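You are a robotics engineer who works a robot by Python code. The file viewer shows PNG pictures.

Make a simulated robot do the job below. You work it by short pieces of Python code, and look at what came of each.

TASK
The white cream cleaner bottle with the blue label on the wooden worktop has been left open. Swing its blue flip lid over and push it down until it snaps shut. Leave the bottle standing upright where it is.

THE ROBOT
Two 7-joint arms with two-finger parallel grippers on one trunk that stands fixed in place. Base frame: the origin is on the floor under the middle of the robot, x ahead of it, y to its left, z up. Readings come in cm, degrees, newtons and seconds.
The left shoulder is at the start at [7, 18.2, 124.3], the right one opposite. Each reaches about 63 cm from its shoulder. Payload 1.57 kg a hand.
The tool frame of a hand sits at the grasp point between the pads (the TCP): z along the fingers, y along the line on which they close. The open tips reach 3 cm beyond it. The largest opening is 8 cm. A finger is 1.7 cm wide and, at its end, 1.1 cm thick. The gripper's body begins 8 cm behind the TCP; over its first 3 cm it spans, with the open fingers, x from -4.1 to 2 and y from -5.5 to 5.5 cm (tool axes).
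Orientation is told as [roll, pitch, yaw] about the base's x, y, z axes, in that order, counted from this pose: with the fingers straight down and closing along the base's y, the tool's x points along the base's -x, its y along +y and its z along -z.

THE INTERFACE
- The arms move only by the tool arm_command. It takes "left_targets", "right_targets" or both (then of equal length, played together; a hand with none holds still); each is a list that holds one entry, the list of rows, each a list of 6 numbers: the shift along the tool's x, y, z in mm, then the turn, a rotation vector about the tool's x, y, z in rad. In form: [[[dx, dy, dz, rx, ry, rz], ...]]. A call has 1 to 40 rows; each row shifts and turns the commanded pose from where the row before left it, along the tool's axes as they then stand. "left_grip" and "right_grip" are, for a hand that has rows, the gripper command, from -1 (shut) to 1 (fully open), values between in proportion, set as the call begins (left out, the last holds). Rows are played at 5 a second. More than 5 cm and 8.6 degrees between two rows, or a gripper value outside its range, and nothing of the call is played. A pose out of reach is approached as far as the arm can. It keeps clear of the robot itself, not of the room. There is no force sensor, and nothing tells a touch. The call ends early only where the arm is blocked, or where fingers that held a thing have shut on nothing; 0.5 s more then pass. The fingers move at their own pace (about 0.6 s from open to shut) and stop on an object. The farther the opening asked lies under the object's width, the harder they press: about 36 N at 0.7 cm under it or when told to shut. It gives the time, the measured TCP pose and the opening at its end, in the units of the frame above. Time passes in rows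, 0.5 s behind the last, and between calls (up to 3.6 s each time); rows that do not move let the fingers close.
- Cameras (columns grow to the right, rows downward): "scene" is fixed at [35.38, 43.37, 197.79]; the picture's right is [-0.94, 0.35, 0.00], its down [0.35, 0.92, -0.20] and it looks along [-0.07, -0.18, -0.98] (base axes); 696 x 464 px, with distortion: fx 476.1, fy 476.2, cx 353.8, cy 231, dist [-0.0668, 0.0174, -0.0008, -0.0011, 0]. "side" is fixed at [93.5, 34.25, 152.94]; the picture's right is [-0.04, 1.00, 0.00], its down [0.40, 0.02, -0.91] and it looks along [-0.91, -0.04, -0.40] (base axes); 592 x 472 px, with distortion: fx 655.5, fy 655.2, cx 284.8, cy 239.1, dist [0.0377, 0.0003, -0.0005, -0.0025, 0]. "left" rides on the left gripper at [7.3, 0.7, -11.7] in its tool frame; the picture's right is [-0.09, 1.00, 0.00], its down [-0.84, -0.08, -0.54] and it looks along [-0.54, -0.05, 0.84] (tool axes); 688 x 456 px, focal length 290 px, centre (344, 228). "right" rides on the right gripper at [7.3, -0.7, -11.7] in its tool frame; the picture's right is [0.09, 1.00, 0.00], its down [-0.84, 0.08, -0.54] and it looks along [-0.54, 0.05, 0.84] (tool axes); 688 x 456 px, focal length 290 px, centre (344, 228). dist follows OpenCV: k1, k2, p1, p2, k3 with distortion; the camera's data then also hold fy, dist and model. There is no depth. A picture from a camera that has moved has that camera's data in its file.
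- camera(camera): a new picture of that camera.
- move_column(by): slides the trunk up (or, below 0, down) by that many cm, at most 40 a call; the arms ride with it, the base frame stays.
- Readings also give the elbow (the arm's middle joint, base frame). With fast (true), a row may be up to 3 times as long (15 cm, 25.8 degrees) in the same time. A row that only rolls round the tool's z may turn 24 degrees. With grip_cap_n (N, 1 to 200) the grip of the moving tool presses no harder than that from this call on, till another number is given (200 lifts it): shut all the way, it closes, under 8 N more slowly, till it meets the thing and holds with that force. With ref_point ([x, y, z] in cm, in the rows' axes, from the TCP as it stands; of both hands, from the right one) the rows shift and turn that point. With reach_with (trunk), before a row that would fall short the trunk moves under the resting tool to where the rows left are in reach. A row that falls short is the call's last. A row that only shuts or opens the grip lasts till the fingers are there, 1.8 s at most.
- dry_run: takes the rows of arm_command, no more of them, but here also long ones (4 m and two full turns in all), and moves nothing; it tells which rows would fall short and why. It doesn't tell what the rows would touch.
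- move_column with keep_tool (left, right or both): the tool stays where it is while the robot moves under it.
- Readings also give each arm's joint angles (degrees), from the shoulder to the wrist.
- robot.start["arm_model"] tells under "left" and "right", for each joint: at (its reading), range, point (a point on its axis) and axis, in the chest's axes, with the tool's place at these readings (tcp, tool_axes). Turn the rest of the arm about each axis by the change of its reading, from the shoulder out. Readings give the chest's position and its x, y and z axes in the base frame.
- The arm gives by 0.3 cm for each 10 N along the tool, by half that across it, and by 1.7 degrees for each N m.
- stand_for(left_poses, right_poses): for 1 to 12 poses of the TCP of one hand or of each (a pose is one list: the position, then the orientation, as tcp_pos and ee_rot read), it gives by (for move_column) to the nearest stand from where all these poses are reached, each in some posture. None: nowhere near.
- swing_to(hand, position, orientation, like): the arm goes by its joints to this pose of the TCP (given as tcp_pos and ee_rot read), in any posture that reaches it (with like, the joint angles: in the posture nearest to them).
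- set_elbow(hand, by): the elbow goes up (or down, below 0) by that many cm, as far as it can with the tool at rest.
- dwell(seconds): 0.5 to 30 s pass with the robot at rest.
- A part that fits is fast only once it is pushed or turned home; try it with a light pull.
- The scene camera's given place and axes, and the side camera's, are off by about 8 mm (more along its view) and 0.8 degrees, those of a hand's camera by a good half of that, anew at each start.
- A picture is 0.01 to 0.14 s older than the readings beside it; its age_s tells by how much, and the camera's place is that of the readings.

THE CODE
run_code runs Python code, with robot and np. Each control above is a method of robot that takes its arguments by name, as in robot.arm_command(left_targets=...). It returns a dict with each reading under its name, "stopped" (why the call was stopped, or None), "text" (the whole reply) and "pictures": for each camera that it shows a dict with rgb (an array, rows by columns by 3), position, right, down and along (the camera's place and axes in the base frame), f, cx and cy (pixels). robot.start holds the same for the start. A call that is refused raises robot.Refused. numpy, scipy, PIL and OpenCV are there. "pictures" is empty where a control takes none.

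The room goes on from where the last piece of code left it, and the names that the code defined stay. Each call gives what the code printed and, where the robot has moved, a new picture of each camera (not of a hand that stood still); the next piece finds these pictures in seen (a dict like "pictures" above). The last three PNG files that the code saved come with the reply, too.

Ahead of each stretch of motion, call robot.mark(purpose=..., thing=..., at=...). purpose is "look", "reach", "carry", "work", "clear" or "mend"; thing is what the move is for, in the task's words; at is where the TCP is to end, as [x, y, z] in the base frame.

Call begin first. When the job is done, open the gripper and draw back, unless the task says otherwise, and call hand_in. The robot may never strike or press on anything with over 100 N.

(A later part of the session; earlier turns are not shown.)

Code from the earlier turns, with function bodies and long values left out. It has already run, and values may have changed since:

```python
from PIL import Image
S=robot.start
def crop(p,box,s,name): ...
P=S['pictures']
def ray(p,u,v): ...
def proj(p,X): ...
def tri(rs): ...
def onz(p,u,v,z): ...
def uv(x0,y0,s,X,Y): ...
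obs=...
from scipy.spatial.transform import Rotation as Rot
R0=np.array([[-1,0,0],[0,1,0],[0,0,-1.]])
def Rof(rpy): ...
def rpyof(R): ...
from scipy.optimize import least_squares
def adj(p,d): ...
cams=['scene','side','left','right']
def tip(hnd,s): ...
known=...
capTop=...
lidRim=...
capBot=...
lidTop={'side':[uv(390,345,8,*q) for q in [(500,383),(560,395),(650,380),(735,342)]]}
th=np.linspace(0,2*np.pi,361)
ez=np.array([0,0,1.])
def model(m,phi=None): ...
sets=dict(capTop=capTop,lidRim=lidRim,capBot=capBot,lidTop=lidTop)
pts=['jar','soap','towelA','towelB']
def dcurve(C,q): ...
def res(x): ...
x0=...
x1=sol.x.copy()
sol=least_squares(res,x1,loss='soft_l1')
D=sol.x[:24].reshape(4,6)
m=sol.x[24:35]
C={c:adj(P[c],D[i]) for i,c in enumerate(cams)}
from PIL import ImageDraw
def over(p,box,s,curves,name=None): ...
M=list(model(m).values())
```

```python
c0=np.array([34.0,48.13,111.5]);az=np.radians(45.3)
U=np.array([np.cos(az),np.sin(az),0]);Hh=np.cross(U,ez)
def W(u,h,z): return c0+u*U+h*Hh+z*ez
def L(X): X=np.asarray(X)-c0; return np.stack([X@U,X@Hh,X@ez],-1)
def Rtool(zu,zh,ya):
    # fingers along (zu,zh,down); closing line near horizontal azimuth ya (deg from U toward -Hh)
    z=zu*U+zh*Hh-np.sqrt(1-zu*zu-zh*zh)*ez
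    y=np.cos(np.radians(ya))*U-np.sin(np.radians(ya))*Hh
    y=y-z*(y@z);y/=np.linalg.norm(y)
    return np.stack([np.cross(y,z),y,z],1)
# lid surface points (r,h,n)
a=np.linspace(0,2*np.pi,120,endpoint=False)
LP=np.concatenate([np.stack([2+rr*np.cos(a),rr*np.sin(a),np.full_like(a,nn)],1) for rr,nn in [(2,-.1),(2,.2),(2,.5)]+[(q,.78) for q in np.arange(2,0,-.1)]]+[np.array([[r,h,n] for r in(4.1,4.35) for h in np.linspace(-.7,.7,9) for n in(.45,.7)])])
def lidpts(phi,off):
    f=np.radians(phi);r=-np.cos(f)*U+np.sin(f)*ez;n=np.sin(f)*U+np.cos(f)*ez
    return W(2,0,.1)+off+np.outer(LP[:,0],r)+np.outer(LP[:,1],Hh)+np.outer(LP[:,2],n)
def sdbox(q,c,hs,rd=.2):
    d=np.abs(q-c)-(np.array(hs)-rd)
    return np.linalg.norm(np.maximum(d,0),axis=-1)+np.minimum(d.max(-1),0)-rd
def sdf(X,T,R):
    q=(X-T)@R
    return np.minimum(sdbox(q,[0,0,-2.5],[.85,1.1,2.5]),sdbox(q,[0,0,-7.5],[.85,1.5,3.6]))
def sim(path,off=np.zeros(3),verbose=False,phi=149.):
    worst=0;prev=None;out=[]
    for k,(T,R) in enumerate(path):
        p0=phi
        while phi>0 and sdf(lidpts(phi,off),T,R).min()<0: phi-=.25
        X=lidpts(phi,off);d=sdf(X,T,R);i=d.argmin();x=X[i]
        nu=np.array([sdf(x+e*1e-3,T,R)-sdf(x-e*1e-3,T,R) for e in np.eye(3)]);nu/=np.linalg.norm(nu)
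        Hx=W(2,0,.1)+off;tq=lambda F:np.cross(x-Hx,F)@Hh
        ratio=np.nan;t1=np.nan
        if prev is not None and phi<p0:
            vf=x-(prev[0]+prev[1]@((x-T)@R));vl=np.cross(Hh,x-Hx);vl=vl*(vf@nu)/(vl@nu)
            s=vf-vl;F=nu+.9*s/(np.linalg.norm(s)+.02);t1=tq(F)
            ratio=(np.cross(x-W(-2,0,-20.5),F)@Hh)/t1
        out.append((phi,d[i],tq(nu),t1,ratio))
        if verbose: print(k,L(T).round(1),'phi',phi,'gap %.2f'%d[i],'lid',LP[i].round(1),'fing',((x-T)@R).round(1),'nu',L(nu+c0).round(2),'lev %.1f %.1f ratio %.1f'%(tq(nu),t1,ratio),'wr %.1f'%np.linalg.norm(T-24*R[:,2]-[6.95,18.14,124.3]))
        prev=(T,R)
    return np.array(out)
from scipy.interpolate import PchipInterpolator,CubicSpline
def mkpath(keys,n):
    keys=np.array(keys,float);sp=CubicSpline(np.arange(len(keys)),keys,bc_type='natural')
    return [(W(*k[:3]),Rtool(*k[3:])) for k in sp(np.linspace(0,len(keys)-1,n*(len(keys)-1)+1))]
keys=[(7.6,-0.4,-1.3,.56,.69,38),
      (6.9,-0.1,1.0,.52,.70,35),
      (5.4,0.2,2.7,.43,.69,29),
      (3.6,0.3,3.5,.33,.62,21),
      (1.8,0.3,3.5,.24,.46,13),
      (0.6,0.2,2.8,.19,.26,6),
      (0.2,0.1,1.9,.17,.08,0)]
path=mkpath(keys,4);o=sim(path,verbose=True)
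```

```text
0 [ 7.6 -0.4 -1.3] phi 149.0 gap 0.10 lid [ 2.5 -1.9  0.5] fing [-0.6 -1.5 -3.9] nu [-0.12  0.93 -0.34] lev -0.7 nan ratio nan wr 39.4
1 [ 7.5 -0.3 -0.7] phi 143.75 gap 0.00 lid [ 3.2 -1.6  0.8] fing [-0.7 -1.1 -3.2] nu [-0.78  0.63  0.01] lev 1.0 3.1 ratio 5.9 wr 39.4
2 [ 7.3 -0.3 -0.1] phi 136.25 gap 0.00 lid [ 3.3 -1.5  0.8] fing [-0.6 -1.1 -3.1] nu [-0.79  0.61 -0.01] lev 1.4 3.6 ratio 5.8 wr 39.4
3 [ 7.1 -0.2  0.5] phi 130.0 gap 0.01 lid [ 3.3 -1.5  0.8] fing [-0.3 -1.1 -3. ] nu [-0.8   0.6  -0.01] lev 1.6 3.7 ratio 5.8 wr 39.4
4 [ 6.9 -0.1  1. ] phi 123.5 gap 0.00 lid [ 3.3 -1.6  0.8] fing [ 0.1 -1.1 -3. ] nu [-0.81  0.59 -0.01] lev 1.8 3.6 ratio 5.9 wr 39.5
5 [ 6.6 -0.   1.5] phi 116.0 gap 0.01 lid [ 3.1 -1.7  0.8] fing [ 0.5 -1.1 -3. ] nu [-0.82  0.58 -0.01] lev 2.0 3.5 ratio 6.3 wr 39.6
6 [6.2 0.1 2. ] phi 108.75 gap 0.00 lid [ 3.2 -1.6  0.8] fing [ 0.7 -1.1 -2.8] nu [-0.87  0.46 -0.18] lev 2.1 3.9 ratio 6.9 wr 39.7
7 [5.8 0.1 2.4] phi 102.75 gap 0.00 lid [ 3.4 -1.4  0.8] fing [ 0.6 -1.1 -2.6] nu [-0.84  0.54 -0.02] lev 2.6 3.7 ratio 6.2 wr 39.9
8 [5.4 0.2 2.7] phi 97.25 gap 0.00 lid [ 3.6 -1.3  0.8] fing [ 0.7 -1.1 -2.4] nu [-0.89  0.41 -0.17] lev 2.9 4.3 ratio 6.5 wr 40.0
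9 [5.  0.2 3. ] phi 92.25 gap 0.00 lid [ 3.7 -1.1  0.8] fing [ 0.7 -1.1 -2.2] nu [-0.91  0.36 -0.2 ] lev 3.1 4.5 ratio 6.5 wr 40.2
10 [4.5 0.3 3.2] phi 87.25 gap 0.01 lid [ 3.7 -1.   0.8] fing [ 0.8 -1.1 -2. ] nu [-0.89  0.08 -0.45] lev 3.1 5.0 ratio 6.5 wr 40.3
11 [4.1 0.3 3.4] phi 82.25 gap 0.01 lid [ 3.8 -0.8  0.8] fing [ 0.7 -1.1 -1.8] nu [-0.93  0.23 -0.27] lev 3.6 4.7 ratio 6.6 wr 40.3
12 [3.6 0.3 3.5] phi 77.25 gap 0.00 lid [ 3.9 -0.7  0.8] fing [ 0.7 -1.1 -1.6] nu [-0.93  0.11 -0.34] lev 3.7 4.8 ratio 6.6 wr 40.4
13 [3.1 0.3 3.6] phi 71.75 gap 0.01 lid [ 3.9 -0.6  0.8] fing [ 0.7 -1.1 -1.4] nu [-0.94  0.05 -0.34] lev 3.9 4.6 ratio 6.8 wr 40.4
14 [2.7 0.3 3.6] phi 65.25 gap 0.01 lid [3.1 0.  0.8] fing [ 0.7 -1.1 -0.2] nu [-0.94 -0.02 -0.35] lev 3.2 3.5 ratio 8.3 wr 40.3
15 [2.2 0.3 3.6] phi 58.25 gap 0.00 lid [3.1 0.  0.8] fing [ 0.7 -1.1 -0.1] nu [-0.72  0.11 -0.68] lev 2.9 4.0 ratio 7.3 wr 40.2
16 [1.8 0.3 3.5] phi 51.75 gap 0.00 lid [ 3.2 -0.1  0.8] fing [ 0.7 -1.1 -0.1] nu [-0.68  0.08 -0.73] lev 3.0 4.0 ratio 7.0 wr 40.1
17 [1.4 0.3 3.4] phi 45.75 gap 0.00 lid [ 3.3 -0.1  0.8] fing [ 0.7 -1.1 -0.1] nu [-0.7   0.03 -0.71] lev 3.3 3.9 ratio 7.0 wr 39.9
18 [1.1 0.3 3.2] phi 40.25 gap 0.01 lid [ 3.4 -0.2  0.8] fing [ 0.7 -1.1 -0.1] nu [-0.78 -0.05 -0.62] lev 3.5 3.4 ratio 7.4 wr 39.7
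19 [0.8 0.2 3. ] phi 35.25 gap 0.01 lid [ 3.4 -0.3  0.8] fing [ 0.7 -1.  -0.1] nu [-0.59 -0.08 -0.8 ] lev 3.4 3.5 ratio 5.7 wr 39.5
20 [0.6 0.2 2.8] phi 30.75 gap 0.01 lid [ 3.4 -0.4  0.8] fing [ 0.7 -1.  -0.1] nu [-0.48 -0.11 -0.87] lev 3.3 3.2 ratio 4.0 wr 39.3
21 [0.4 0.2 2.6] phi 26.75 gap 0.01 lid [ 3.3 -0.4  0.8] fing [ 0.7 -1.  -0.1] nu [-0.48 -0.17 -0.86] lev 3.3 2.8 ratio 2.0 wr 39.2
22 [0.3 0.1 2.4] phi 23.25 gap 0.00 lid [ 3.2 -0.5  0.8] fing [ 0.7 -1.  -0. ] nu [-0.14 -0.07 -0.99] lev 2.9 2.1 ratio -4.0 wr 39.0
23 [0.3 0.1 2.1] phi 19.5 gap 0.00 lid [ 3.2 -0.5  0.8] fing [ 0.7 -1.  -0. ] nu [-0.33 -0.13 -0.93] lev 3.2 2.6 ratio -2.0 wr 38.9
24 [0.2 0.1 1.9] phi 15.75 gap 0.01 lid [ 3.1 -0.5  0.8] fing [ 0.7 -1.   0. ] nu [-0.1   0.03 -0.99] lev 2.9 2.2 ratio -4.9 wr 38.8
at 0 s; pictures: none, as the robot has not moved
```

```python
keys=[(7.7,-1.2,-0.9,.56,.69,38),
      (6.7,-0.7,1.2,.52,.70,35),
      (5.3,-0.2,2.7,.43,.69,29),
      (3.6,0.2,3.5,.33,.62,21),
      (1.8,0.3,3.5,.24,.46,13),
      (0.7,0.3,2.7,.19,.26,6),
      (0.2,0.2,1.9,.17,.08,0)]
path=mkpath(keys,4)
for off in [(0,0,0),(.4,0,0),(-.4,0,0),(0,.4,0),(0,-.4,0),(0,0,.4),(0,0,-.4)]:
    o=sim(path,W(*off)-c0);print(off,'gap0 %.2f'%o[0,1],o[::2,0],np.nanmax(o[:,4]).round(1))
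def rows_from(p,R,poses):
    rows=[]
    for T,Rn in poses:
        pn=T-3*Rn[:,2]
        rows.append([*(R.T@(pn-p)*10),*Rot.from_matrix(R.T@Rn).as_rotvec()]);p,R=pn,Rn
    return [[float(v) for v in r] for r in rows]
def stat(rows):
    r=np.array(rows);print(len(r),'mm',np.linalg.norm(r[:,:3],axis=1).round(0),'deg',np.degrees(np.linalg.norm(r[:,3:],axis=1)).round(1))
p=np.array(S['left_tcp_pos']);R=Rof(S['left_ee_rot'])
Rpre=Rtool(.56,.69,38)
B=np.array([p+3*R[:,2],W(-12,-11,8),W(0,-9.5,4),W(5.6,-4.3,1.1)])
N=14;t=np.arange(1,N+1)/N;s=.8*(3*t*t-2*t**3)+.2*t
rv=Rot.from_matrix(R.T@Rpre).as_rotvec()
appr=[((1-a)**3*B[0]+3*a*(1-a)**2*B[1]+3*a*a*(1-a)*B[2]+a**3*B[3],R@Rot.from_rotvec(rv*a).as_matrix()) for a in s]
rowsA=rows_from(p,R,appr);stat(rowsA)
full=rows_from(p,R,appr+path[::2]+[(W(.2,.2,.3),Rtool(.17,.05,0))])
print(robot.dry_run(left_targets=[full])['text'])
print(rpyof(Rpre),appr[-1][0]-3*Rpre[:,2])
print([round(sdf(lidpts(149,np.zeros(3)),*q).min(),1) for q in appr])
```

```text
(0, 0, 0) gap0 0.66 [149.   149.   130.   112.    98.25  87.5   77.25  65.25  51.75  40.    30.25  22.25  15.75] 8.8
(0.4, 0, 0) gap0 0.39 [149.   138.   119.5  103.    90.5   81.    71.5   58.75  46.25  36.    27.    20.    14.  ] 44.8
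(-0.4, 0, 0) gap0 0.94 [149.   149.   138.5  121.5  106.25  94.25  83.25  71.75  57.5   45.    34.25  25.5   18.  ] 32.6
(0, 0.4, 0) gap0 0.94 [149.   149.   139.25 118.25 101.75  89.    77.75  65.25  51.5   40.    30.25  22.25  15.75] 9.4
(0, -0.4, 0) gap0 0.38 [149.   141.25 122.   106.5   95.25  86.25  77.    65.5   51.75  40.    30.25  22.5   15.75] 8.2
(0, 0, 0.4) gap0 0.76 [149.   149.   129.75 111.75  96.5   85.    75.    61.75  46.75  34.25  23.5   15.25   8.25] 10.1
(0, 0, -0.4) gap0 0.61 [149.   149.   130.25 112.75 100.25  90.    79.5   68.    55.5   45.    36.    28.75  22.5 ] 7.5
14 mm [10. 18. 25. 30. 33. 34. 34. 32. 29. 26. 21. 17. 12.  6.] deg [1.6 3.  4.1 5.  5.6 6.1 6.3 6.3 6.1 5.6 5.  4.1 3.  1.6]
every row is in reach
[  0.9442545  -62.70016066  -6.7       ] [ 32.22951459  55.39695819 113.97575434]
[np.float64(29.8), np.float64(28.0), np.float64(25.6), np.float64(22.7), np.float64(19.5), np.float64(16.3), np.float64(13.3), np.float64(10.5), np.float64(7.9), np.float64(5.7), np.float64(3.9), np.float64(2.7), np.float64(2.0), np.float64(1.7)]
at 0 s; pictures: scene, side
```

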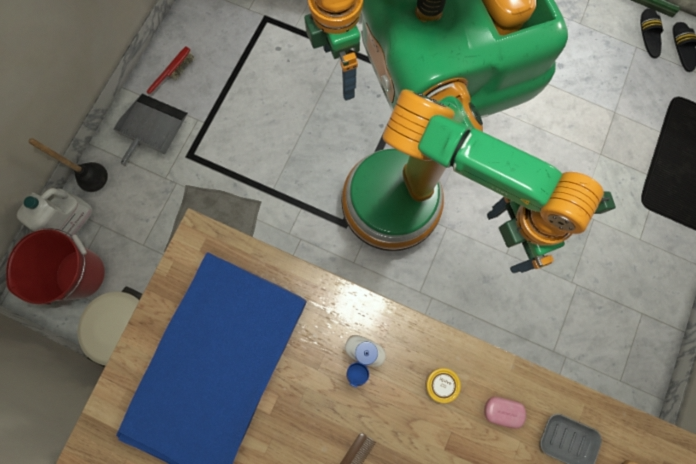

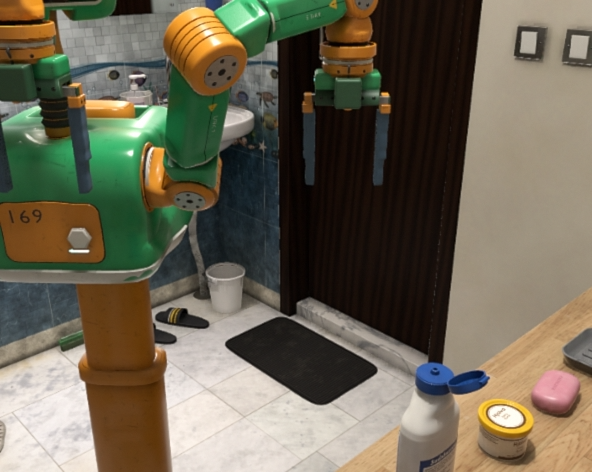

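```python
robot.mark(purpose="reach",thing="blue flip lid",at=[float(v) for v in appr[-1][0]-3*Rpre[:,2]])
r=robot.arm_command(left_targets=[rowsA],left_grip=-1)
print(r['text'])
cmd=appr[-1]
def state(r):
    p=np.array(r['left_tcp_pos']);R=Rof(r['left_ee_rot']);print('tip',L(p+3*R[:,2]).round(2),'cmd',L(cmd[0]).round(2),'rot err',np.degrees(Rot.from_matrix(cmd[1].T@R).as_rotvec()).round(2));return p,R
p,R=state(r)
```

```text
time_s: 4.1
left_tcp_pos: [32.22, 55.21, 114.15]
left_ee_rot: [0.9, -62.9, -6.4]
left_opening: 0.0
left_joint angles: [146.1, 59.0, 108.0, 57.1, 84.0, 82.2, 61.0]
left_elbow: [12.9, 37.96, 131.54]
right_tcp_pos: [22.55, 4.41, 130.51]
right_ee_rot: [-0.2, 0.1, 0.0]
right_opening: 7.99
right_joint angles: [142.0, -6.9, -75.4, 61.7, -43.2, 115.2, -93.2]
right_elbow: [19.69, -13.37, 141.28]
left joints allow a turn about the tool's z of: [230.0, -110.0]
trunk travel left (down, up): [-88.0, 6.0]
chest position: [0.15, 0.33, 124.28]
chest axes: [[1.0, 0.0, -0.0014], [0.0, 1.0, -0.0028], [0.0014, 0.0028, 1.0]]
tip [ 5.47 -4.18  1.28] cmd [ 5.6 -4.3  1.1] rot err [-0.22 -0.2  -0.14]
at 4 s; pictures: scene, left, side
```

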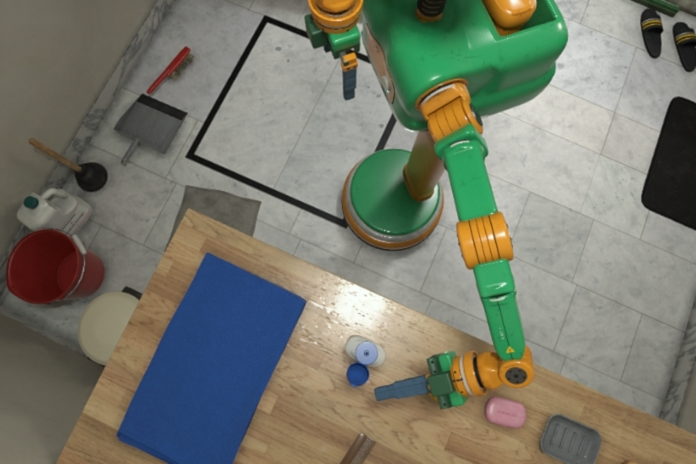

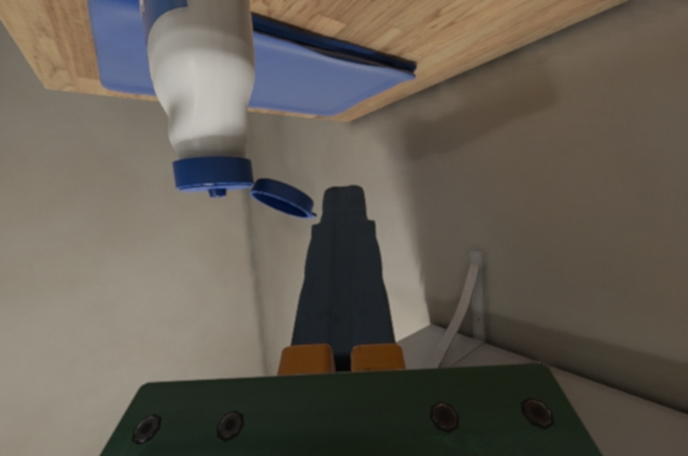

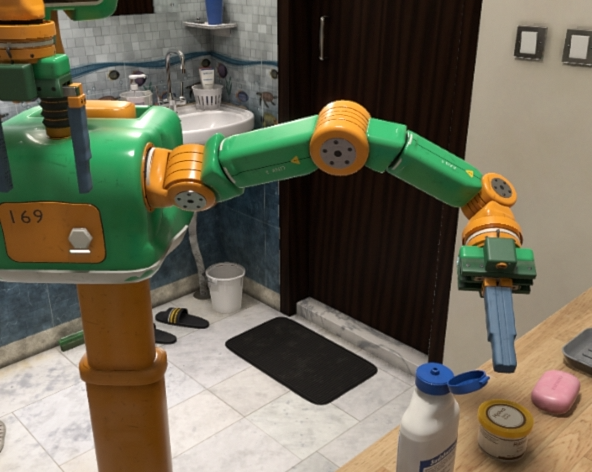

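```python
P1=dict(seen);p1,R1=p.copy(),R.copy()
C1={c:adj(P1[c],D[cams.index(c)]) for c in P1}
def fing(p,R):
    f=lambda z:np.array([p+R@[x,y,z] for x,y in[(.85,1.1),(.85,-1.1),(-.85,-1.1),(-.85,1.1),(.85,1.1)]])
    return [f(3),f(-.9)]+[np.array([f(3)[i],f(-.9)[i]]) for i in range(4)]
M=list(model(m).values())+fing(p,R)
over(C1['left'],(160,135,390,245),6,M,'a.png');over(C1['side'],(405,315,535,410),9,M,'b.png');over(C1['scene'],(335,330,425,410),10,M,'c.png')
```

```text
at 4 s; pictures: a.png, b.png, c.png
```

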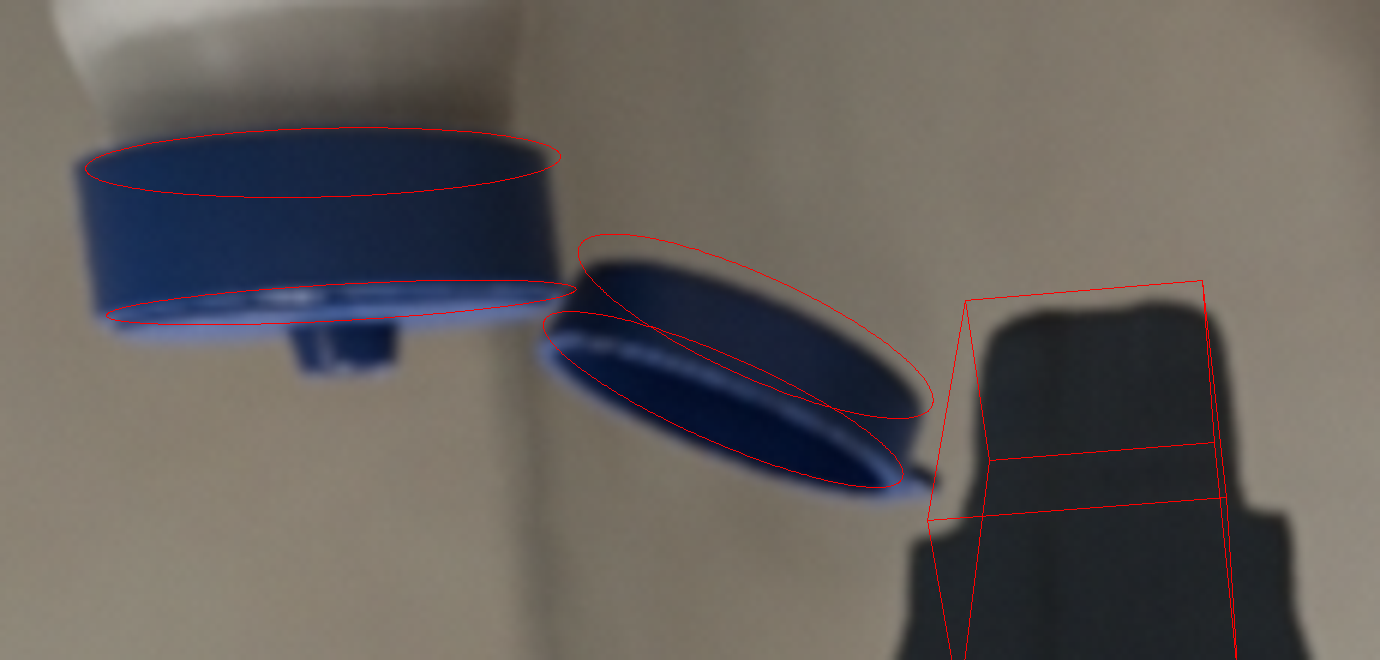

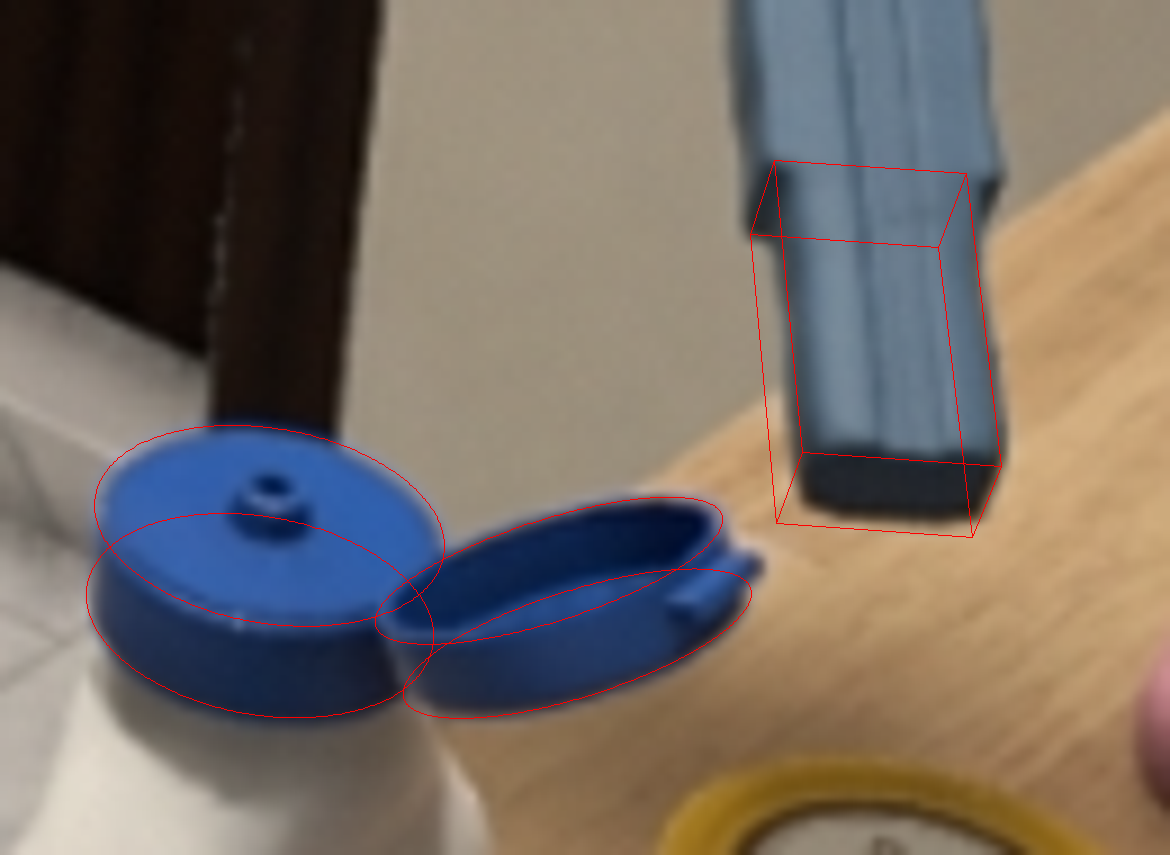

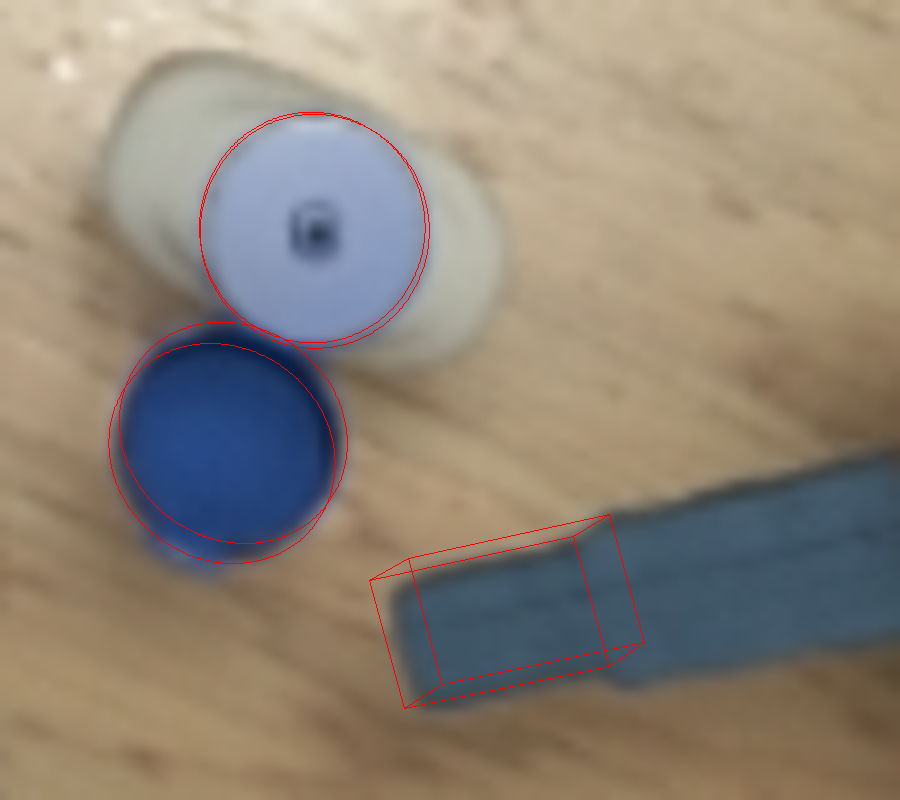

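```python
c0=np.array([33.95,47.95,111.55])
print(L(cmd[0]))
keys=[(*L(cmd[0]),.56,.69,38),
      (7.1,-2.0,-0.1,.56,.69,38),
      (6.9,-0.7,0.7,.53,.70,36),
      (5.4,-0.2,2.6,.43,.69,29),
      (3.6,0.2,3.4,.33,.62,21),
      (1.8,0.3,3.4,.24,.46,13),
      (0.6,0.3,2.7,.19,.26,6),
      (0.1,0.2,1.9,.17,.08,0)]
path=mkpath(keys,4);o=sim(path,verbose=True)
rowsB=rows_from(cmd[0]-3*cmd[1][:,2],cmd[1],path[1:]);stat(rowsB)
```

```text
[ 5.76311364 -4.39107107  1.05      ]
0 [ 5.8 -4.4  1. ] phi 149.0 gap 1.83 lid [ 2.7 -1.9  0.2] fing [-0.8 -2.6  0.9] nu [-0.35  0.92 -0.19] lev -0.0 nan ratio nan wr 39.7
1 [ 6.2 -3.7  0.7] phi 149.0 gap 1.30 lid [ 2.9 -1.8  0.8] fing [-0.6 -2.2  0.5] nu [-0.42  0.88 -0.22] lev -0.3 nan ratio nan wr 39.6
2 [ 6.6 -3.1  0.3] phi 149.0 gap 0.95 lid [ 3.2 -1.6  0.8] fing [-0.8 -2.  -0.1] nu [-0.69  0.72  0.08] lev 0.9 nan ratio nan wr 39.6
3 [ 6.9 -2.5  0. ] phi 149.0 gap 0.82 lid [ 3.3 -1.6  0.8] fing [-0.8 -1.9 -0.8] nu [-0.72  0.68  0.14] lev 1.2 nan ratio nan wr 39.6
4 [ 7.1 -2.  -0.1] phi 149.0 gap 0.65 lid [ 3.3 -1.5  0.8] fing [-0.8 -1.7 -1.2] nu [-0.73  0.67  0.13] lev 1.2 nan ratio nan wr 39.5
5 [ 7.2 -1.6 -0.1] phi 149.0 gap 0.46 lid [ 3.4 -1.4  0.8] fing [-0.7 -1.6 -1.5] nu [-0.77  0.63  0.02] lev 0.9 nan ratio nan wr 39.5
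6 [ 7.2 -1.2  0. ] phi 149.0 gap 0.24 lid [ 3.5 -1.3  0.8] fing [-0.5 -1.3 -1.6] nu [-0.78  0.62 -0.01] lev 0.9 nan ratio nan wr 39.4
7 [ 7.1 -0.9  0.3] phi 148.5 gap 0.00 lid [ 3.5 -1.3  0.8] fing [-0.2 -1.1 -1.7] nu [-0.79  0.61 -0.01] lev 0.9 -2.0 ratio -2.9 wr 39.4
8 [ 6.9 -0.7  0.7] phi 135.25 gap 0.00 lid [ 3.4 -1.4  0.8] fing [-0.3 -1.1 -2.1] nu [-0.8   0.6  -0.01] lev 1.5 -0.6 ratio -8.6 wr 39.4
9 [ 6.6 -0.5  1.2] phi 124.75 gap 0.00 lid [ 3.3 -1.6  0.8] fing [ 0.  -1.1 -2.4] nu [-0.81  0.58 -0.01] lev 1.8 1.9 ratio 6.2 wr 39.5
10 [ 6.2 -0.4  1.7] phi 115.25 gap 0.01 lid [ 3.1 -1.7  0.8] fing [ 0.4 -1.1 -2.4] nu [-0.83  0.56 -0.01] lev 2.0 3.1 ratio 6.2 wr 39.7
11 [ 5.8 -0.3  2.2] phi 106.75 gap 0.01 lid [ 3.2 -1.6  0.8] fing [ 0.6 -1.1 -2.3] nu [-0.84  0.54 -0.02] lev 2.3 3.5 ratio 6.4 wr 39.8
12 [ 5.4 -0.2  2.6] phi 99.75 gap 0.00 lid [ 3.3 -1.5  0.8] fing [ 0.7 -1.1 -2.2] nu [-0.9   0.36 -0.24] lev 2.5 4.2 ratio 6.9 wr 40.0
13 [ 5.  -0.1  2.9] phi 93.5 gap 0.01 lid [ 3.5 -1.3  0.8] fing [ 0.7 -1.1 -2. ] nu [-0.9   0.18 -0.39] lev 2.7 4.5 ratio 6.8 wr 40.1
14 [4.5 0.  3.1] phi 87.75 gap 0.01 lid [ 3.6 -1.2  0.8] fing [ 0.8 -1.1 -1.9] nu [-0.9   0.12 -0.41] lev 3.0 4.6 ratio 6.7 wr 40.2
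15 [4.1 0.1 3.3] phi 82.25 gap 0.00 lid [ 3.7 -1.   0.8] fing [ 0.7 -1.1 -1.8] nu [-0.93  0.15 -0.34] lev 3.4 4.5 ratio 6.6 wr 40.2
16 [3.6 0.2 3.4] phi 76.75 gap 0.01 lid [ 3.8 -0.9  0.8] fing [ 0.8 -1.1 -1.6] nu [-0.86 -0.11 -0.5 ] lev 3.4 4.9 ratio 6.5 wr 40.2
17 [3.1 0.3 3.5] phi 71.25 gap 0.01 lid [ 3.9 -0.7  0.8] fing [ 0.7 -1.1 -1.5] nu [-0.94  0.09 -0.32] lev 3.9 4.4 ratio 6.9 wr 40.2
18 [2.7 0.3 3.5] phi 64.5 gap 0.00 lid [2.9 0.  0.8] fing [ 0.8 -1.1 -0.2] nu [-0.81  0.01 -0.58] lev 2.7 3.7 ratio 8.1 wr 40.1
19 [2.2 0.3 3.5] phi 57.25 gap 0.00 lid [ 3.  -0.1  0.8] fing [ 0.8 -1.  -0.1] nu [-0.72 -0.07 -0.69] lev 2.8 3.8 ratio 7.7 wr 40.0
20 [1.8 0.3 3.4] phi 50.5 gap 0.01 lid [ 3.1 -0.1  0.8] fing [ 0.7 -1.1 -0.1] nu [-0.67  0.11 -0.74] lev 2.9 3.9 ratio 7.2 wr 39.9
21 [1.4 0.3 3.3] phi 44.5 gap 0.00 lid [ 3.2 -0.1  0.8] fing [ 0.7 -1.  -0.1] nu [-0.67 -0.03 -0.74] lev 3.2 3.8 ratio 7.2 wr 39.7
22 [1.1 0.3 3.1] phi 39.0 gap 0.01 lid [ 3.3 -0.1  0.8] fing [ 0.7 -1.1 -0.1] nu [-0.78  0.1  -0.62] lev 3.4 3.5 ratio 7.8 wr 39.6
23 [0.8 0.3 2.9] phi 33.75 gap 0.01 lid [ 3.3 -0.2  0.8] fing [ 0.7 -1.  -0.1] nu [-0.6  -0.04 -0.8 ] lev 3.3 3.6 ratio 6.3 wr 39.3
24 [0.6 0.3 2.7] phi 29.25 gap 0.01 lid [ 3.3 -0.3  0.8] fing [ 0.7 -1.  -0. ] nu [-0.43 -0.15 -0.89] lev 3.2 3.3 ratio 4.8 wr 39.1
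25 [0.4 0.3 2.5] phi 25.25 gap 0.01 lid [ 3.3 -0.3  0.8] fing [ 0.7 -1.  -0. ] nu [-0.41  0.08 -0.91] lev 3.2 3.6 ratio 3.4 wr 39.0
26 [0.3 0.3 2.3] phi 21.75 gap 0.01 lid [ 3.3 -0.3  0.8] fing [ 0.7 -1.  -0. ] nu [-0.38  0.02 -0.93] lev 3.3 3.3 ratio 2.1 wr 38.8
27 [0.2 0.2 2.1] phi 18.5 gap 0.00 lid [ 3.2 -0.4  0.8] fing [ 0.7 -1.  -0. ] nu [-0.37 -0.03 -0.93] lev 3.3 3.1 ratio 1.3 wr 38.7
28 [0.1 0.2 1.9] phi 15.25 gap 0.01 lid [ 3.2 -0.5  0.8] fing [ 0.7 -1.  -0. ] nu [-0.36 -0.07 -0.93] lev 3.3 3.0 ratio 1.2 wr 38.5
28 mm [9. 8. 7. 6. 4. 4. 4. 5. 6. 7. 7. 6. 6. 5. 5. 5. 5. 4. 4. 4. 4. 3. 3. 3. 3. 2. 2. 2.] deg [0.1 0.  0.  0.1 0.2 0.4 0.7 1.2 1.8 2.2 2.5 2.6 2.7 2.8 3.  3.3 3.6 3.9 4.  4.  4.  3.9 3.8 3.7 3.5 3.3 3.2 3.2]
at 4 s; pictures: none, as the robot has not moved
```

```python
keys=[(*L(cmd[0]),.56,.69,38),
      (6.9,-2.7,0.0,.56,.69,38),
      (7.5,-1.3,-0.5,.56,.69,38),
      (7.2,-0.9,0.2,.54,.70,37),
      (6.7,-0.7,1.2,.52,.70,35),
      (6.1,-0.45,2.05,.48,.70,32),
      (5.35,-0.2,2.7,.43,.69,29),
      (4.5,0.0,3.15,.38,.66,25),
      (3.6,0.2,3.4,.33,.62,21),
      (2.7,0.3,3.5,.28,.55,17),
      (1.8,0.3,3.35,.24,.46,13),
      (1.1,0.3,3.0,.21,.36,9),
      (0.6,0.3,2.55,.19,.26,6),
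      (0.3,0.3,2.1,.18,.17,3),
      (0.15,0.25,1.7,.17,.08,0)]
path=mkpath(keys,2);o=sim(path,verbose=True)
rowsB=rows_from(cmd[0]-3*cmd[1][:,2],cmd[1],path[1:]);stat(rowsB)
for off in [(.3,0,0),(-.3,0,0),(0,.3,0),(0,-.3,0),(0,0,.3),(0,0,-.3)]:
    o=sim(path,W(*off)-c0);print(off,o[::2,0],np.nanmin(o[:,3]).round(1))
```

```text
0 [ 5.8 -4.4  1. ] phi 149.0 gap 1.83 lid [ 2.7 -1.9  0.2] fing [-0.8 -2.6  0.9] nu [-0.35  0.92 -0.19] lev -0.0 nan ratio nan wr 39.7
1 [ 6.4 -3.5  0.5] phi 149.0 gap 1.19 lid [ 3.  -1.7  0.8] fing [-0.7 -2.2  0.3] nu [-0.55  0.83 -0.13] lev 0.1 nan ratio nan wr 39.7
2 [ 6.9 -2.7  0. ] phi 149.0 gap 0.97 lid [ 3.2 -1.6  0.8] fing [-0.8 -2.1 -0.7] nu [-0.72  0.68  0.14] lev 1.1 nan ratio nan wr 39.7
3 [ 7.3 -1.9 -0.4] phi 149.0 gap 0.77 lid [ 3.3 -1.6  0.8] fing [-0.9 -1.9 -1.6] nu [-0.7   0.69  0.18] lev 1.3 nan ratio nan wr 39.6
4 [ 7.5 -1.3 -0.5] phi 149.0 gap 0.52 lid [ 3.3 -1.5  0.8] fing [-0.8 -1.6 -2.1] nu [-0.72  0.68  0.14] lev 1.2 nan ratio nan wr 39.5
5 [ 7.4 -1.  -0.3] phi 149.0 gap 0.29 lid [ 3.5 -1.3  0.8] fing [-0.6 -1.4 -2. ] nu [-0.79  0.62 -0.01] lev 0.9 nan ratio nan wr 39.6
6 [ 7.2 -0.9  0.2] phi 149.0 gap 0.06 lid [ 3.5 -1.3  0.8] fing [-0.2 -1.2 -1.8] nu [-0.79  0.61 -0.  ] lev 0.9 nan ratio nan wr 39.6
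7 [ 7.  -0.8  0.7] phi 139.75 gap 0.00 lid [ 3.4 -1.4  0.8] fing [-0.1 -1.1 -1.9] nu [-0.8   0.6  -0.01] lev 1.3 -0.5 ratio -11.7 wr 39.5
8 [ 6.7 -0.7  1.2] phi 130.0 gap 0.00 lid [ 3.3 -1.5  0.8] fing [ 0.  -1.1 -2. ] nu [-0.81  0.59 -0.01] lev 1.6 2.3 ratio 5.9 wr 39.4
9 [ 6.4 -0.6  1.6] phi 121.5 gap 0.00 lid [ 3.2 -1.6  0.8] fing [ 0.4 -1.1 -2.2] nu [-0.82  0.58 -0.02] lev 1.8 2.8 ratio 6.0 wr 39.5
10 [ 6.1 -0.5  2. ] phi 113.25 gap 0.01 lid [ 3.1 -1.7  0.8] fing [ 0.7 -1.1 -2.2] nu [-0.85  0.52 -0.08] lev 2.0 3.1 ratio 6.6 wr 39.7
11 [ 5.7 -0.3  2.4] phi 105.75 gap 0.01 lid [ 3.3 -1.6  0.8] fing [ 0.7 -1.1 -2.2] nu [-0.86  0.51 -0.07] lev 2.4 3.2 ratio 6.5 wr 39.8
12 [ 5.3 -0.2  2.7] phi 99.25 gap 0.00 lid [ 3.4 -1.4  0.8] fing [ 0.7 -1.1 -2.1] nu [-0.88  0.46 -0.1 ] lev 2.7 3.5 ratio 6.5 wr 40.0
13 [ 4.9 -0.1  3. ] phi 93.25 gap 0.01 lid [ 3.6 -1.3  0.8] fing [ 0.7 -1.1 -2. ] nu [-0.89  0.44 -0.11] lev 3.0 3.6 ratio 6.6 wr 40.1
14 [ 4.5 -0.   3.2] phi 87.5 gap 0.01 lid [ 3.6 -1.2  0.8] fing [ 0.8 -1.1 -1.9] nu [-0.91  0.12 -0.41] lev 3.1 4.6 ratio 6.7 wr 40.1
15 [4.1 0.1 3.3] phi 82.0 gap 0.01 lid [ 3.7 -1.   0.8] fing [ 0.7 -1.1 -1.8] nu [-0.93  0.18 -0.31] lev 3.5 4.4 ratio 6.7 wr 40.2
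16 [3.6 0.2 3.4] phi 76.75 gap 0.01 lid [ 3.8 -0.9  0.8] fing [ 0.8 -1.1 -1.6] nu [-0.86 -0.11 -0.5 ] lev 3.4 4.9 ratio 6.5 wr 40.2
17 [3.2 0.3 3.5] phi 71.5 gap 0.02 lid [ 3.9 -0.7  0.8] fing [ 0.7 -1.1 -1.5] nu [-0.93  0.03 -0.36] lev 3.8 4.6 ratio 6.8 wr 40.2
18 [2.7 0.3 3.5] phi 65.25 gap 0.00 lid [3.  0.  0.8] fing [ 0.7 -1.1 -0.2] nu [-0.95  0.03 -0.32] lev 3.1 3.4 ratio 8.7 wr 40.2
19 [2.2 0.3 3.5] phi 57.25 gap 0.01 lid [3.  0.  0.8] fing [ 0.7 -1.1 -0.1] nu [-0.8   0.13 -0.59] lev 2.9 3.7 ratio 7.9 wr 40.1
20 [1.8 0.3 3.3] phi 50.0 gap 0.00 lid [ 3.1 -0.1  0.8] fing [ 0.7 -1.1 -0.1] nu [-0.81  0.11 -0.57] lev 3.1 3.6 ratio 8.0 wr 39.9
21 [1.4 0.3 3.2] phi 43.5 gap 0.00 lid [ 3.1 -0.1  0.8] fing [ 0.7 -1.  -0.1] nu [-0.55  0.06 -0.83] lev 2.9 3.8 ratio 6.4 wr 39.7
22 [1.1 0.3 3. ] phi 37.5 gap 0.01 lid [ 3.2 -0.2  0.8] fing [ 0.7 -1.1 -0.1] nu [-0.71 -0.08 -0.7 ] lev 3.3 3.3 ratio 7.4 wr 39.5
23 [0.8 0.3 2.8] phi 32.0 gap 0.01 lid [ 3.2 -0.2  0.8] fing [ 0.7 -1.  -0.1] nu [-0.58  0.1  -0.81] lev 3.2 3.7 ratio 6.1 wr 39.3
24 [0.6 0.3 2.5] phi 27.0 gap 0.00 lid [ 3.2 -0.2  0.8] fing [ 0.7 -1.  -0. ] nu [-0.45 -0.05 -0.89] lev 3.2 3.4 ratio 5.0 wr 39.1
25 [0.4 0.3 2.3] phi 22.5 gap 0.00 lid [ 3.2 -0.2  0.8] fing [ 0.7 -1.  -0. ] nu [-0.45  0.08 -0.89] lev 3.2 3.4 ratio 3.7 wr 38.9
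26 [0.3 0.3 2.1] phi 18.5 gap 0.01 lid [ 3.2 -0.3  0.8] fing [ 0.7 -1.  -0. ] nu [-0.46 -0.06 -0.89] lev 3.2 3.1 ratio 2.1 wr 38.7
27 [0.2 0.3 1.9] phi 15.0 gap 0.01 lid [ 3.  -0.3  0.8] fing [ 0.7 -1.   0. ] nu [-0.08  0.03 -1.  ] lev 2.9 2.5 ratio -2.1 wr 38.6
28 [0.1 0.2 1.7] phi 12.0 gap 0.00 lid [ 3.  -0.4  0.8] fing [ 0.7 -1.  -0. ] nu [-0.14  0.04 -0.99] lev 3.0 2.7 ratio -1.6 wr 38.5
28 mm [12. 11. 10.  6.  4.  5.  6.  6.  6.  5.  5.  5.  5.  5.  5.  5.  4.  4.  4.  4.  4.  3.  3.  3.  3.  3.  2.  2.] deg [0.  0.  0.1 0.1 0.6 0.8 0.8 1.1 1.6 2.  2.2 2.4 2.8 2.9 2.9 3.1 3.6 3.9 4.  4.  4.1 4.  3.8 3.5 3.3 3.3 3.3 3.3]
(0.3, 0, 0) [149.   149.   149.   139.5  122.   106.5   93.25  82.75  72.5   60.    45.75  34.5   24.75  16.75  10.75] -0.6
(-0.3, 0, 0) [149.   149.   149.   149.   137.25 120.5  105.25  92.75  81.25  70.5   54.5   41.    29.5   20.5   13.25] 0.5
(0, 0.3, 0) [149.   149.   149.   149.   136.75 118.   102.    89.    77.    65.    50.    37.5   27.    18.5   12.  ] -0.0
(0, -0.3, 0) [149.   149.   149.   142.25 124.   109.    96.75  86.5   76.5   65.    50.    37.5   27.    18.5   12.  ] -1.2
(0, 0, 0.3) [149.   149.   149.   149.   129.75 113.25  98.    85.75  75.    62.5   46.    32.75  21.75  13.     6.25] -0.5
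(0, 0, -0.3) [149.   149.   149.   149.   130.   114.   100.75  89.5   78.5   67.25  53.25  41.5   31.5   23.5   17.25] -0.5
at 4 s; pictures: none, as the robot has not moved
```

```python
keys[1:7]=[(7.0,-2.5,-0.2,.56,.69,38),
      (7.55,-0.9,-1.0,.56,.69,38),
      (7.3,-0.45,-0.3,.54,.70,37),
      (6.9,-0.45,0.9,.52,.70,35),
      (6.25,-0.4,1.9,.48,.70,32),
      (5.4,-0.2,2.65,.43,.69,29)]
path=mkpath(keys,2);o=sim(path[:14],verbose=True)
rowsB=rows_from(cmd[0]-3*cmd[1][:,2],cmd[1],path[1:]);stat(rowsB)
for off in [(.3,0,0),(-.3,0,0),(0,.3,0),(0,-.3,0),(0,0,.3),(0,0,-.3)]:
    o=sim(path,W(*off)-c0);print(off,o[3:12,0],o[3:12,3].round(1))
```

```text
0 [ 5.8 -4.4  1. ] phi 149.0 gap 1.83 lid [ 2.7 -1.9  0.2] fing [-0.8 -2.6  0.9] nu [-0.35  0.92 -0.19] lev -0.0 nan ratio nan wr 39.7
1 [ 6.4 -3.4  0.4] phi 149.0 gap 1.14 lid [ 3.1 -1.7  0.8] fing [-0.8 -2.2  0.2] nu [-0.56  0.83 -0.04] lev 0.4 nan ratio nan wr 39.7
2 [ 7.  -2.5 -0.2] phi 149.0 gap 0.94 lid [ 3.2 -1.6  0.8] fing [-0.9 -2.  -1. ] nu [-0.69  0.69  0.2 ] lev 1.3 nan ratio nan wr 39.7
3 [ 7.4 -1.6 -0.7] phi 149.0 gap 0.68 lid [ 3.1 -1.7  0.8] fing [-0.9 -1.8 -2.2] nu [-0.68  0.7   0.22] lev 1.3 nan ratio nan wr 39.6
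4 [ 7.5 -0.9 -1. ] phi 149.0 gap 0.37 lid [ 3.1 -1.7  0.8] fing [-0.8 -1.4 -2.9] nu [-0.67  0.7   0.24] lev 1.4 nan ratio nan wr 39.4
5 [ 7.5 -0.6 -0.8] phi 149.0 gap 0.07 lid [ 3.3 -1.6  0.8] fing [-0.7 -1.2 -2.8] nu [-0.74  0.66  0.11] lev 1.1 nan ratio nan wr 39.4
6 [ 7.3 -0.4 -0.3] phi 141.75 gap 0.00 lid [ 3.3 -1.5  0.8] fing [-0.6 -1.1 -2.8] nu [-0.79  0.61 -0.  ] lev 1.1 1.3 ratio 7.4 wr 39.5
7 [ 7.1 -0.4  0.3] phi 135.75 gap 0.00 lid [ 3.4 -1.4  0.8] fing [-0.5 -1.1 -2.6] nu [-0.8   0.6  -0.01] lev 1.4 4.0 ratio 6.0 wr 39.5
8 [ 6.9 -0.5  0.9] phi 130.25 gap 0.01 lid [ 3.3 -1.5  0.8] fing [-0.1 -1.1 -2.5] nu [-0.81  0.59 -0.01] lev 1.6 4.1 ratio 6.2 wr 39.5
9 [ 6.6 -0.4  1.4] phi 123.75 gap 0.01 lid [ 3.3 -1.6  0.8] fing [ 0.3 -1.1 -2.3] nu [-0.82  0.58 -0.02] lev 1.8 4.0 ratio 6.3 wr 39.6
10 [ 6.3 -0.4  1.9] phi 116.0 gap 0.00 lid [ 3.1 -1.7  0.8] fing [ 0.6 -1.1 -2.3] nu [-0.83  0.56 -0.02] lev 2.0 3.7 ratio 6.5 wr 39.8
11 [ 5.8 -0.3  2.3] phi 107.5 gap 0.01 lid [ 3.3 -1.6  0.8] fing [ 0.6 -1.1 -2.2] nu [-0.84  0.53 -0.02] lev 2.4 3.5 ratio 6.3 wr 39.9
12 [ 5.4 -0.2  2.7] phi 100.0 gap 0.01 lid [ 3.3 -1.5  0.8] fing [ 0.7 -1.1 -2.1] nu [-0.89  0.22 -0.4 ] lev 2.3 4.2 ratio 7.1 wr 40.0
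13 [ 5.  -0.1  2.9] phi 93.5 gap 0.01 lid [ 3.5 -1.3  0.8] fing [ 0.8 -1.1 -2. ] nu [-0.89  0.14 -0.44] lev 2.6 4.5 ratio 6.9 wr 40.1
28 mm [13. 13. 11.  8.  4.  5.  6.  7.  6.  6.  6.  6.  6.  5.  5.  5.  4.  4.  4.  4.  4.  3.  3.  3.  3.  3.  2.  2.] deg [0.  0.  0.1 0.1 0.6 0.8 0.8 1.1 1.6 2.  2.2 2.4 2.8 2.9 2.9 3.1 3.6 3.9 4.  4.  4.1 4.  3.8 3.5 3.3 3.3 3.3 3.3]
(0.3, 0, 0) [149.   149.   143.25 133.   126.75 122.25 116.25 109.   101.  ] [ nan  nan -1.2  2.4  3.9  3.9  3.8  3.6  3.8]
(-0.3, 0, 0) [149.   149.   149.   149.   147.   139.   131.   123.25 114.25] [nan nan nan nan 3.6 2.3 3.8 3.9 3.9]
(0, 0.3, 0) [149.   149.   149.   149.   143.75 137.   129.5  120.75 111.25] [nan nan nan nan 3.8 4.  4.  3.8 3.3]
(0, -0.3, 0) [149.   149.   143.25 134.   129.   124.25 118.5  111.5  104.25] [ nan  nan -1.5  2.9  3.9  4.   3.9  3.8  3.6]
(0, 0, 0.3) [149.   149.   149.   143.   135.5  130.25 123.75 115.75 106.75] [nan nan nan 0.4 3.9 4.  4.  3.7 3.6]
(0, 0, -0.3) [149.   149.   149.   141.5  135.75 130.5  124.   116.5  108.5 ] [nan nan nan 1.5 4.  4.1 4.  4.  4. ]
at 4 s; pictures: none, as the robot has not moved
```

```python
keys[1:5]=[(7.1,-2.5,-0.2,.56,.69,38),(7.75,-0.9,-1.0,.56,.69,38),(7.5,-0.5,-0.3,.54,.70,37),(7.0,-0.45,0.9,.52,.70,35)]
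path=mkpath(keys,2)
def go(poses,purpose,thing="blue flip lid",**kw):
    global cmd,r,p,R
    rows=rows_from(cmd[0]-3*cmd[1][:,2],cmd[1],poses);stat(rows)
    robot.mark(purpose=purpose,thing=thing,at=[float(v) for v in poses[-1][0]-3*poses[-1][1][:,2]])
    r=robot.arm_command(left_targets=[rows],**kw);print(r['text']);cmd=poses[-1];p,R=state(r)
go(path[1:13],"work")
```

```text
12 mm [13. 13. 12.  8.  4.  5.  7.  7.  7.  6.  6.  6.] deg [0.  0.  0.1 0.1 0.6 0.8 0.8 1.1 1.6 2.  2.2 2.4]
time_s: 6.9
left_tcp_pos: [35.16, 52.43, 116.07]
left_ee_rot: [2.3, -54.3, -15.7]
left_opening: 0.0
left_joint angles: [141.3, 50.8, 111.4, 53.0, 76.9, 83.8, 68.5]
left_elbow: [15.19, 36.3, 133.46]
right_tcp_pos: [22.56, 4.4, 130.51]
right_ee_rot: [-0.2, 0.1, 0.0]
right_opening: 7.99
right_joint angles: [142.1, -6.9, -75.4, 61.7, -43.1, 115.2, -93.2]
right_elbow: [19.69, -13.37, 141.28]
left joints allow a turn about the tool's z of: [250.0, -100.0]
trunk travel left (down, up): [-88.0, 6.0]
chest position: [0.18, 0.3, 124.28]
chest axes: [[1.0, 0.0, -0.0016], [0.0, 1.0, -0.0026], [0.0016, 0.0026, 1.0]]
tip [ 5.32 -0.22  2.77] cmd [ 5.4  -0.2   2.65] rot err [0.08 0.06 0.  ]
at 7 s; pictures: scene, left, side
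```

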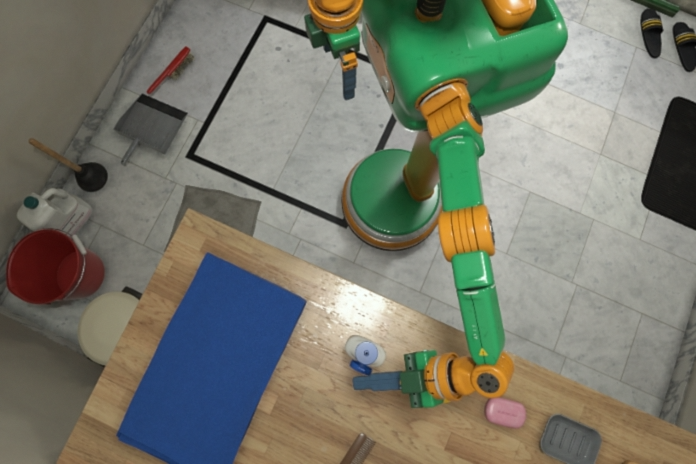

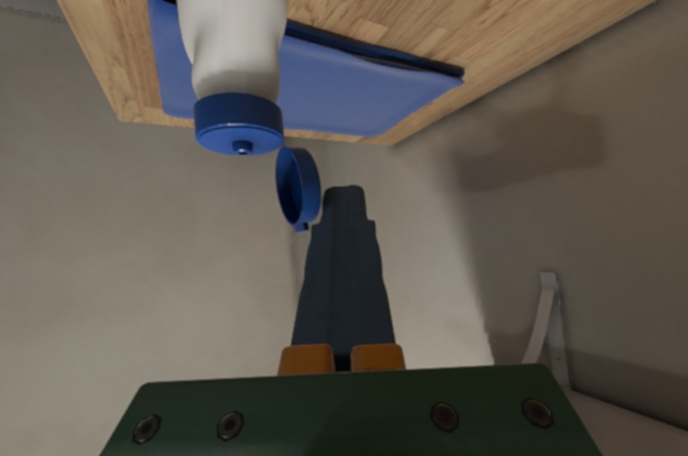

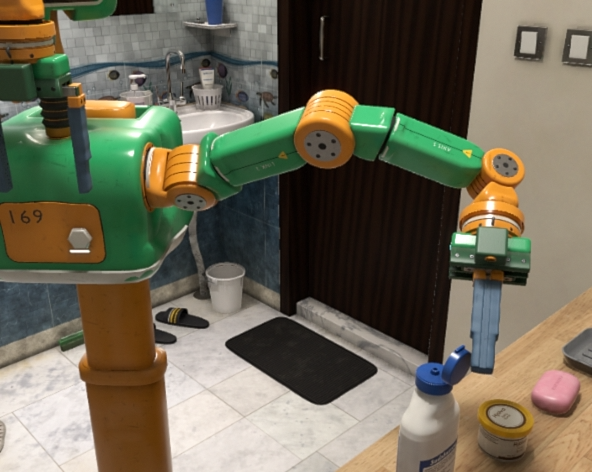

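```python
def show(phi,lbox=(180,80,390,245)):
    Cn={c:adj(seen[c],D[cams.index(c)]) for c in seen}
    M=list(model(m,phi).values())+fing(p,R)
    over(Cn['left'],lbox,5,M,'a.png');over(Cn['side'],(395,315,525,410),9,M,'b.png');over(Cn['scene'],(335,325,425,405),10,M,'c.png')
show(100)
```

```text
at 7 s; pictures: a.png, b.png, c.png
```

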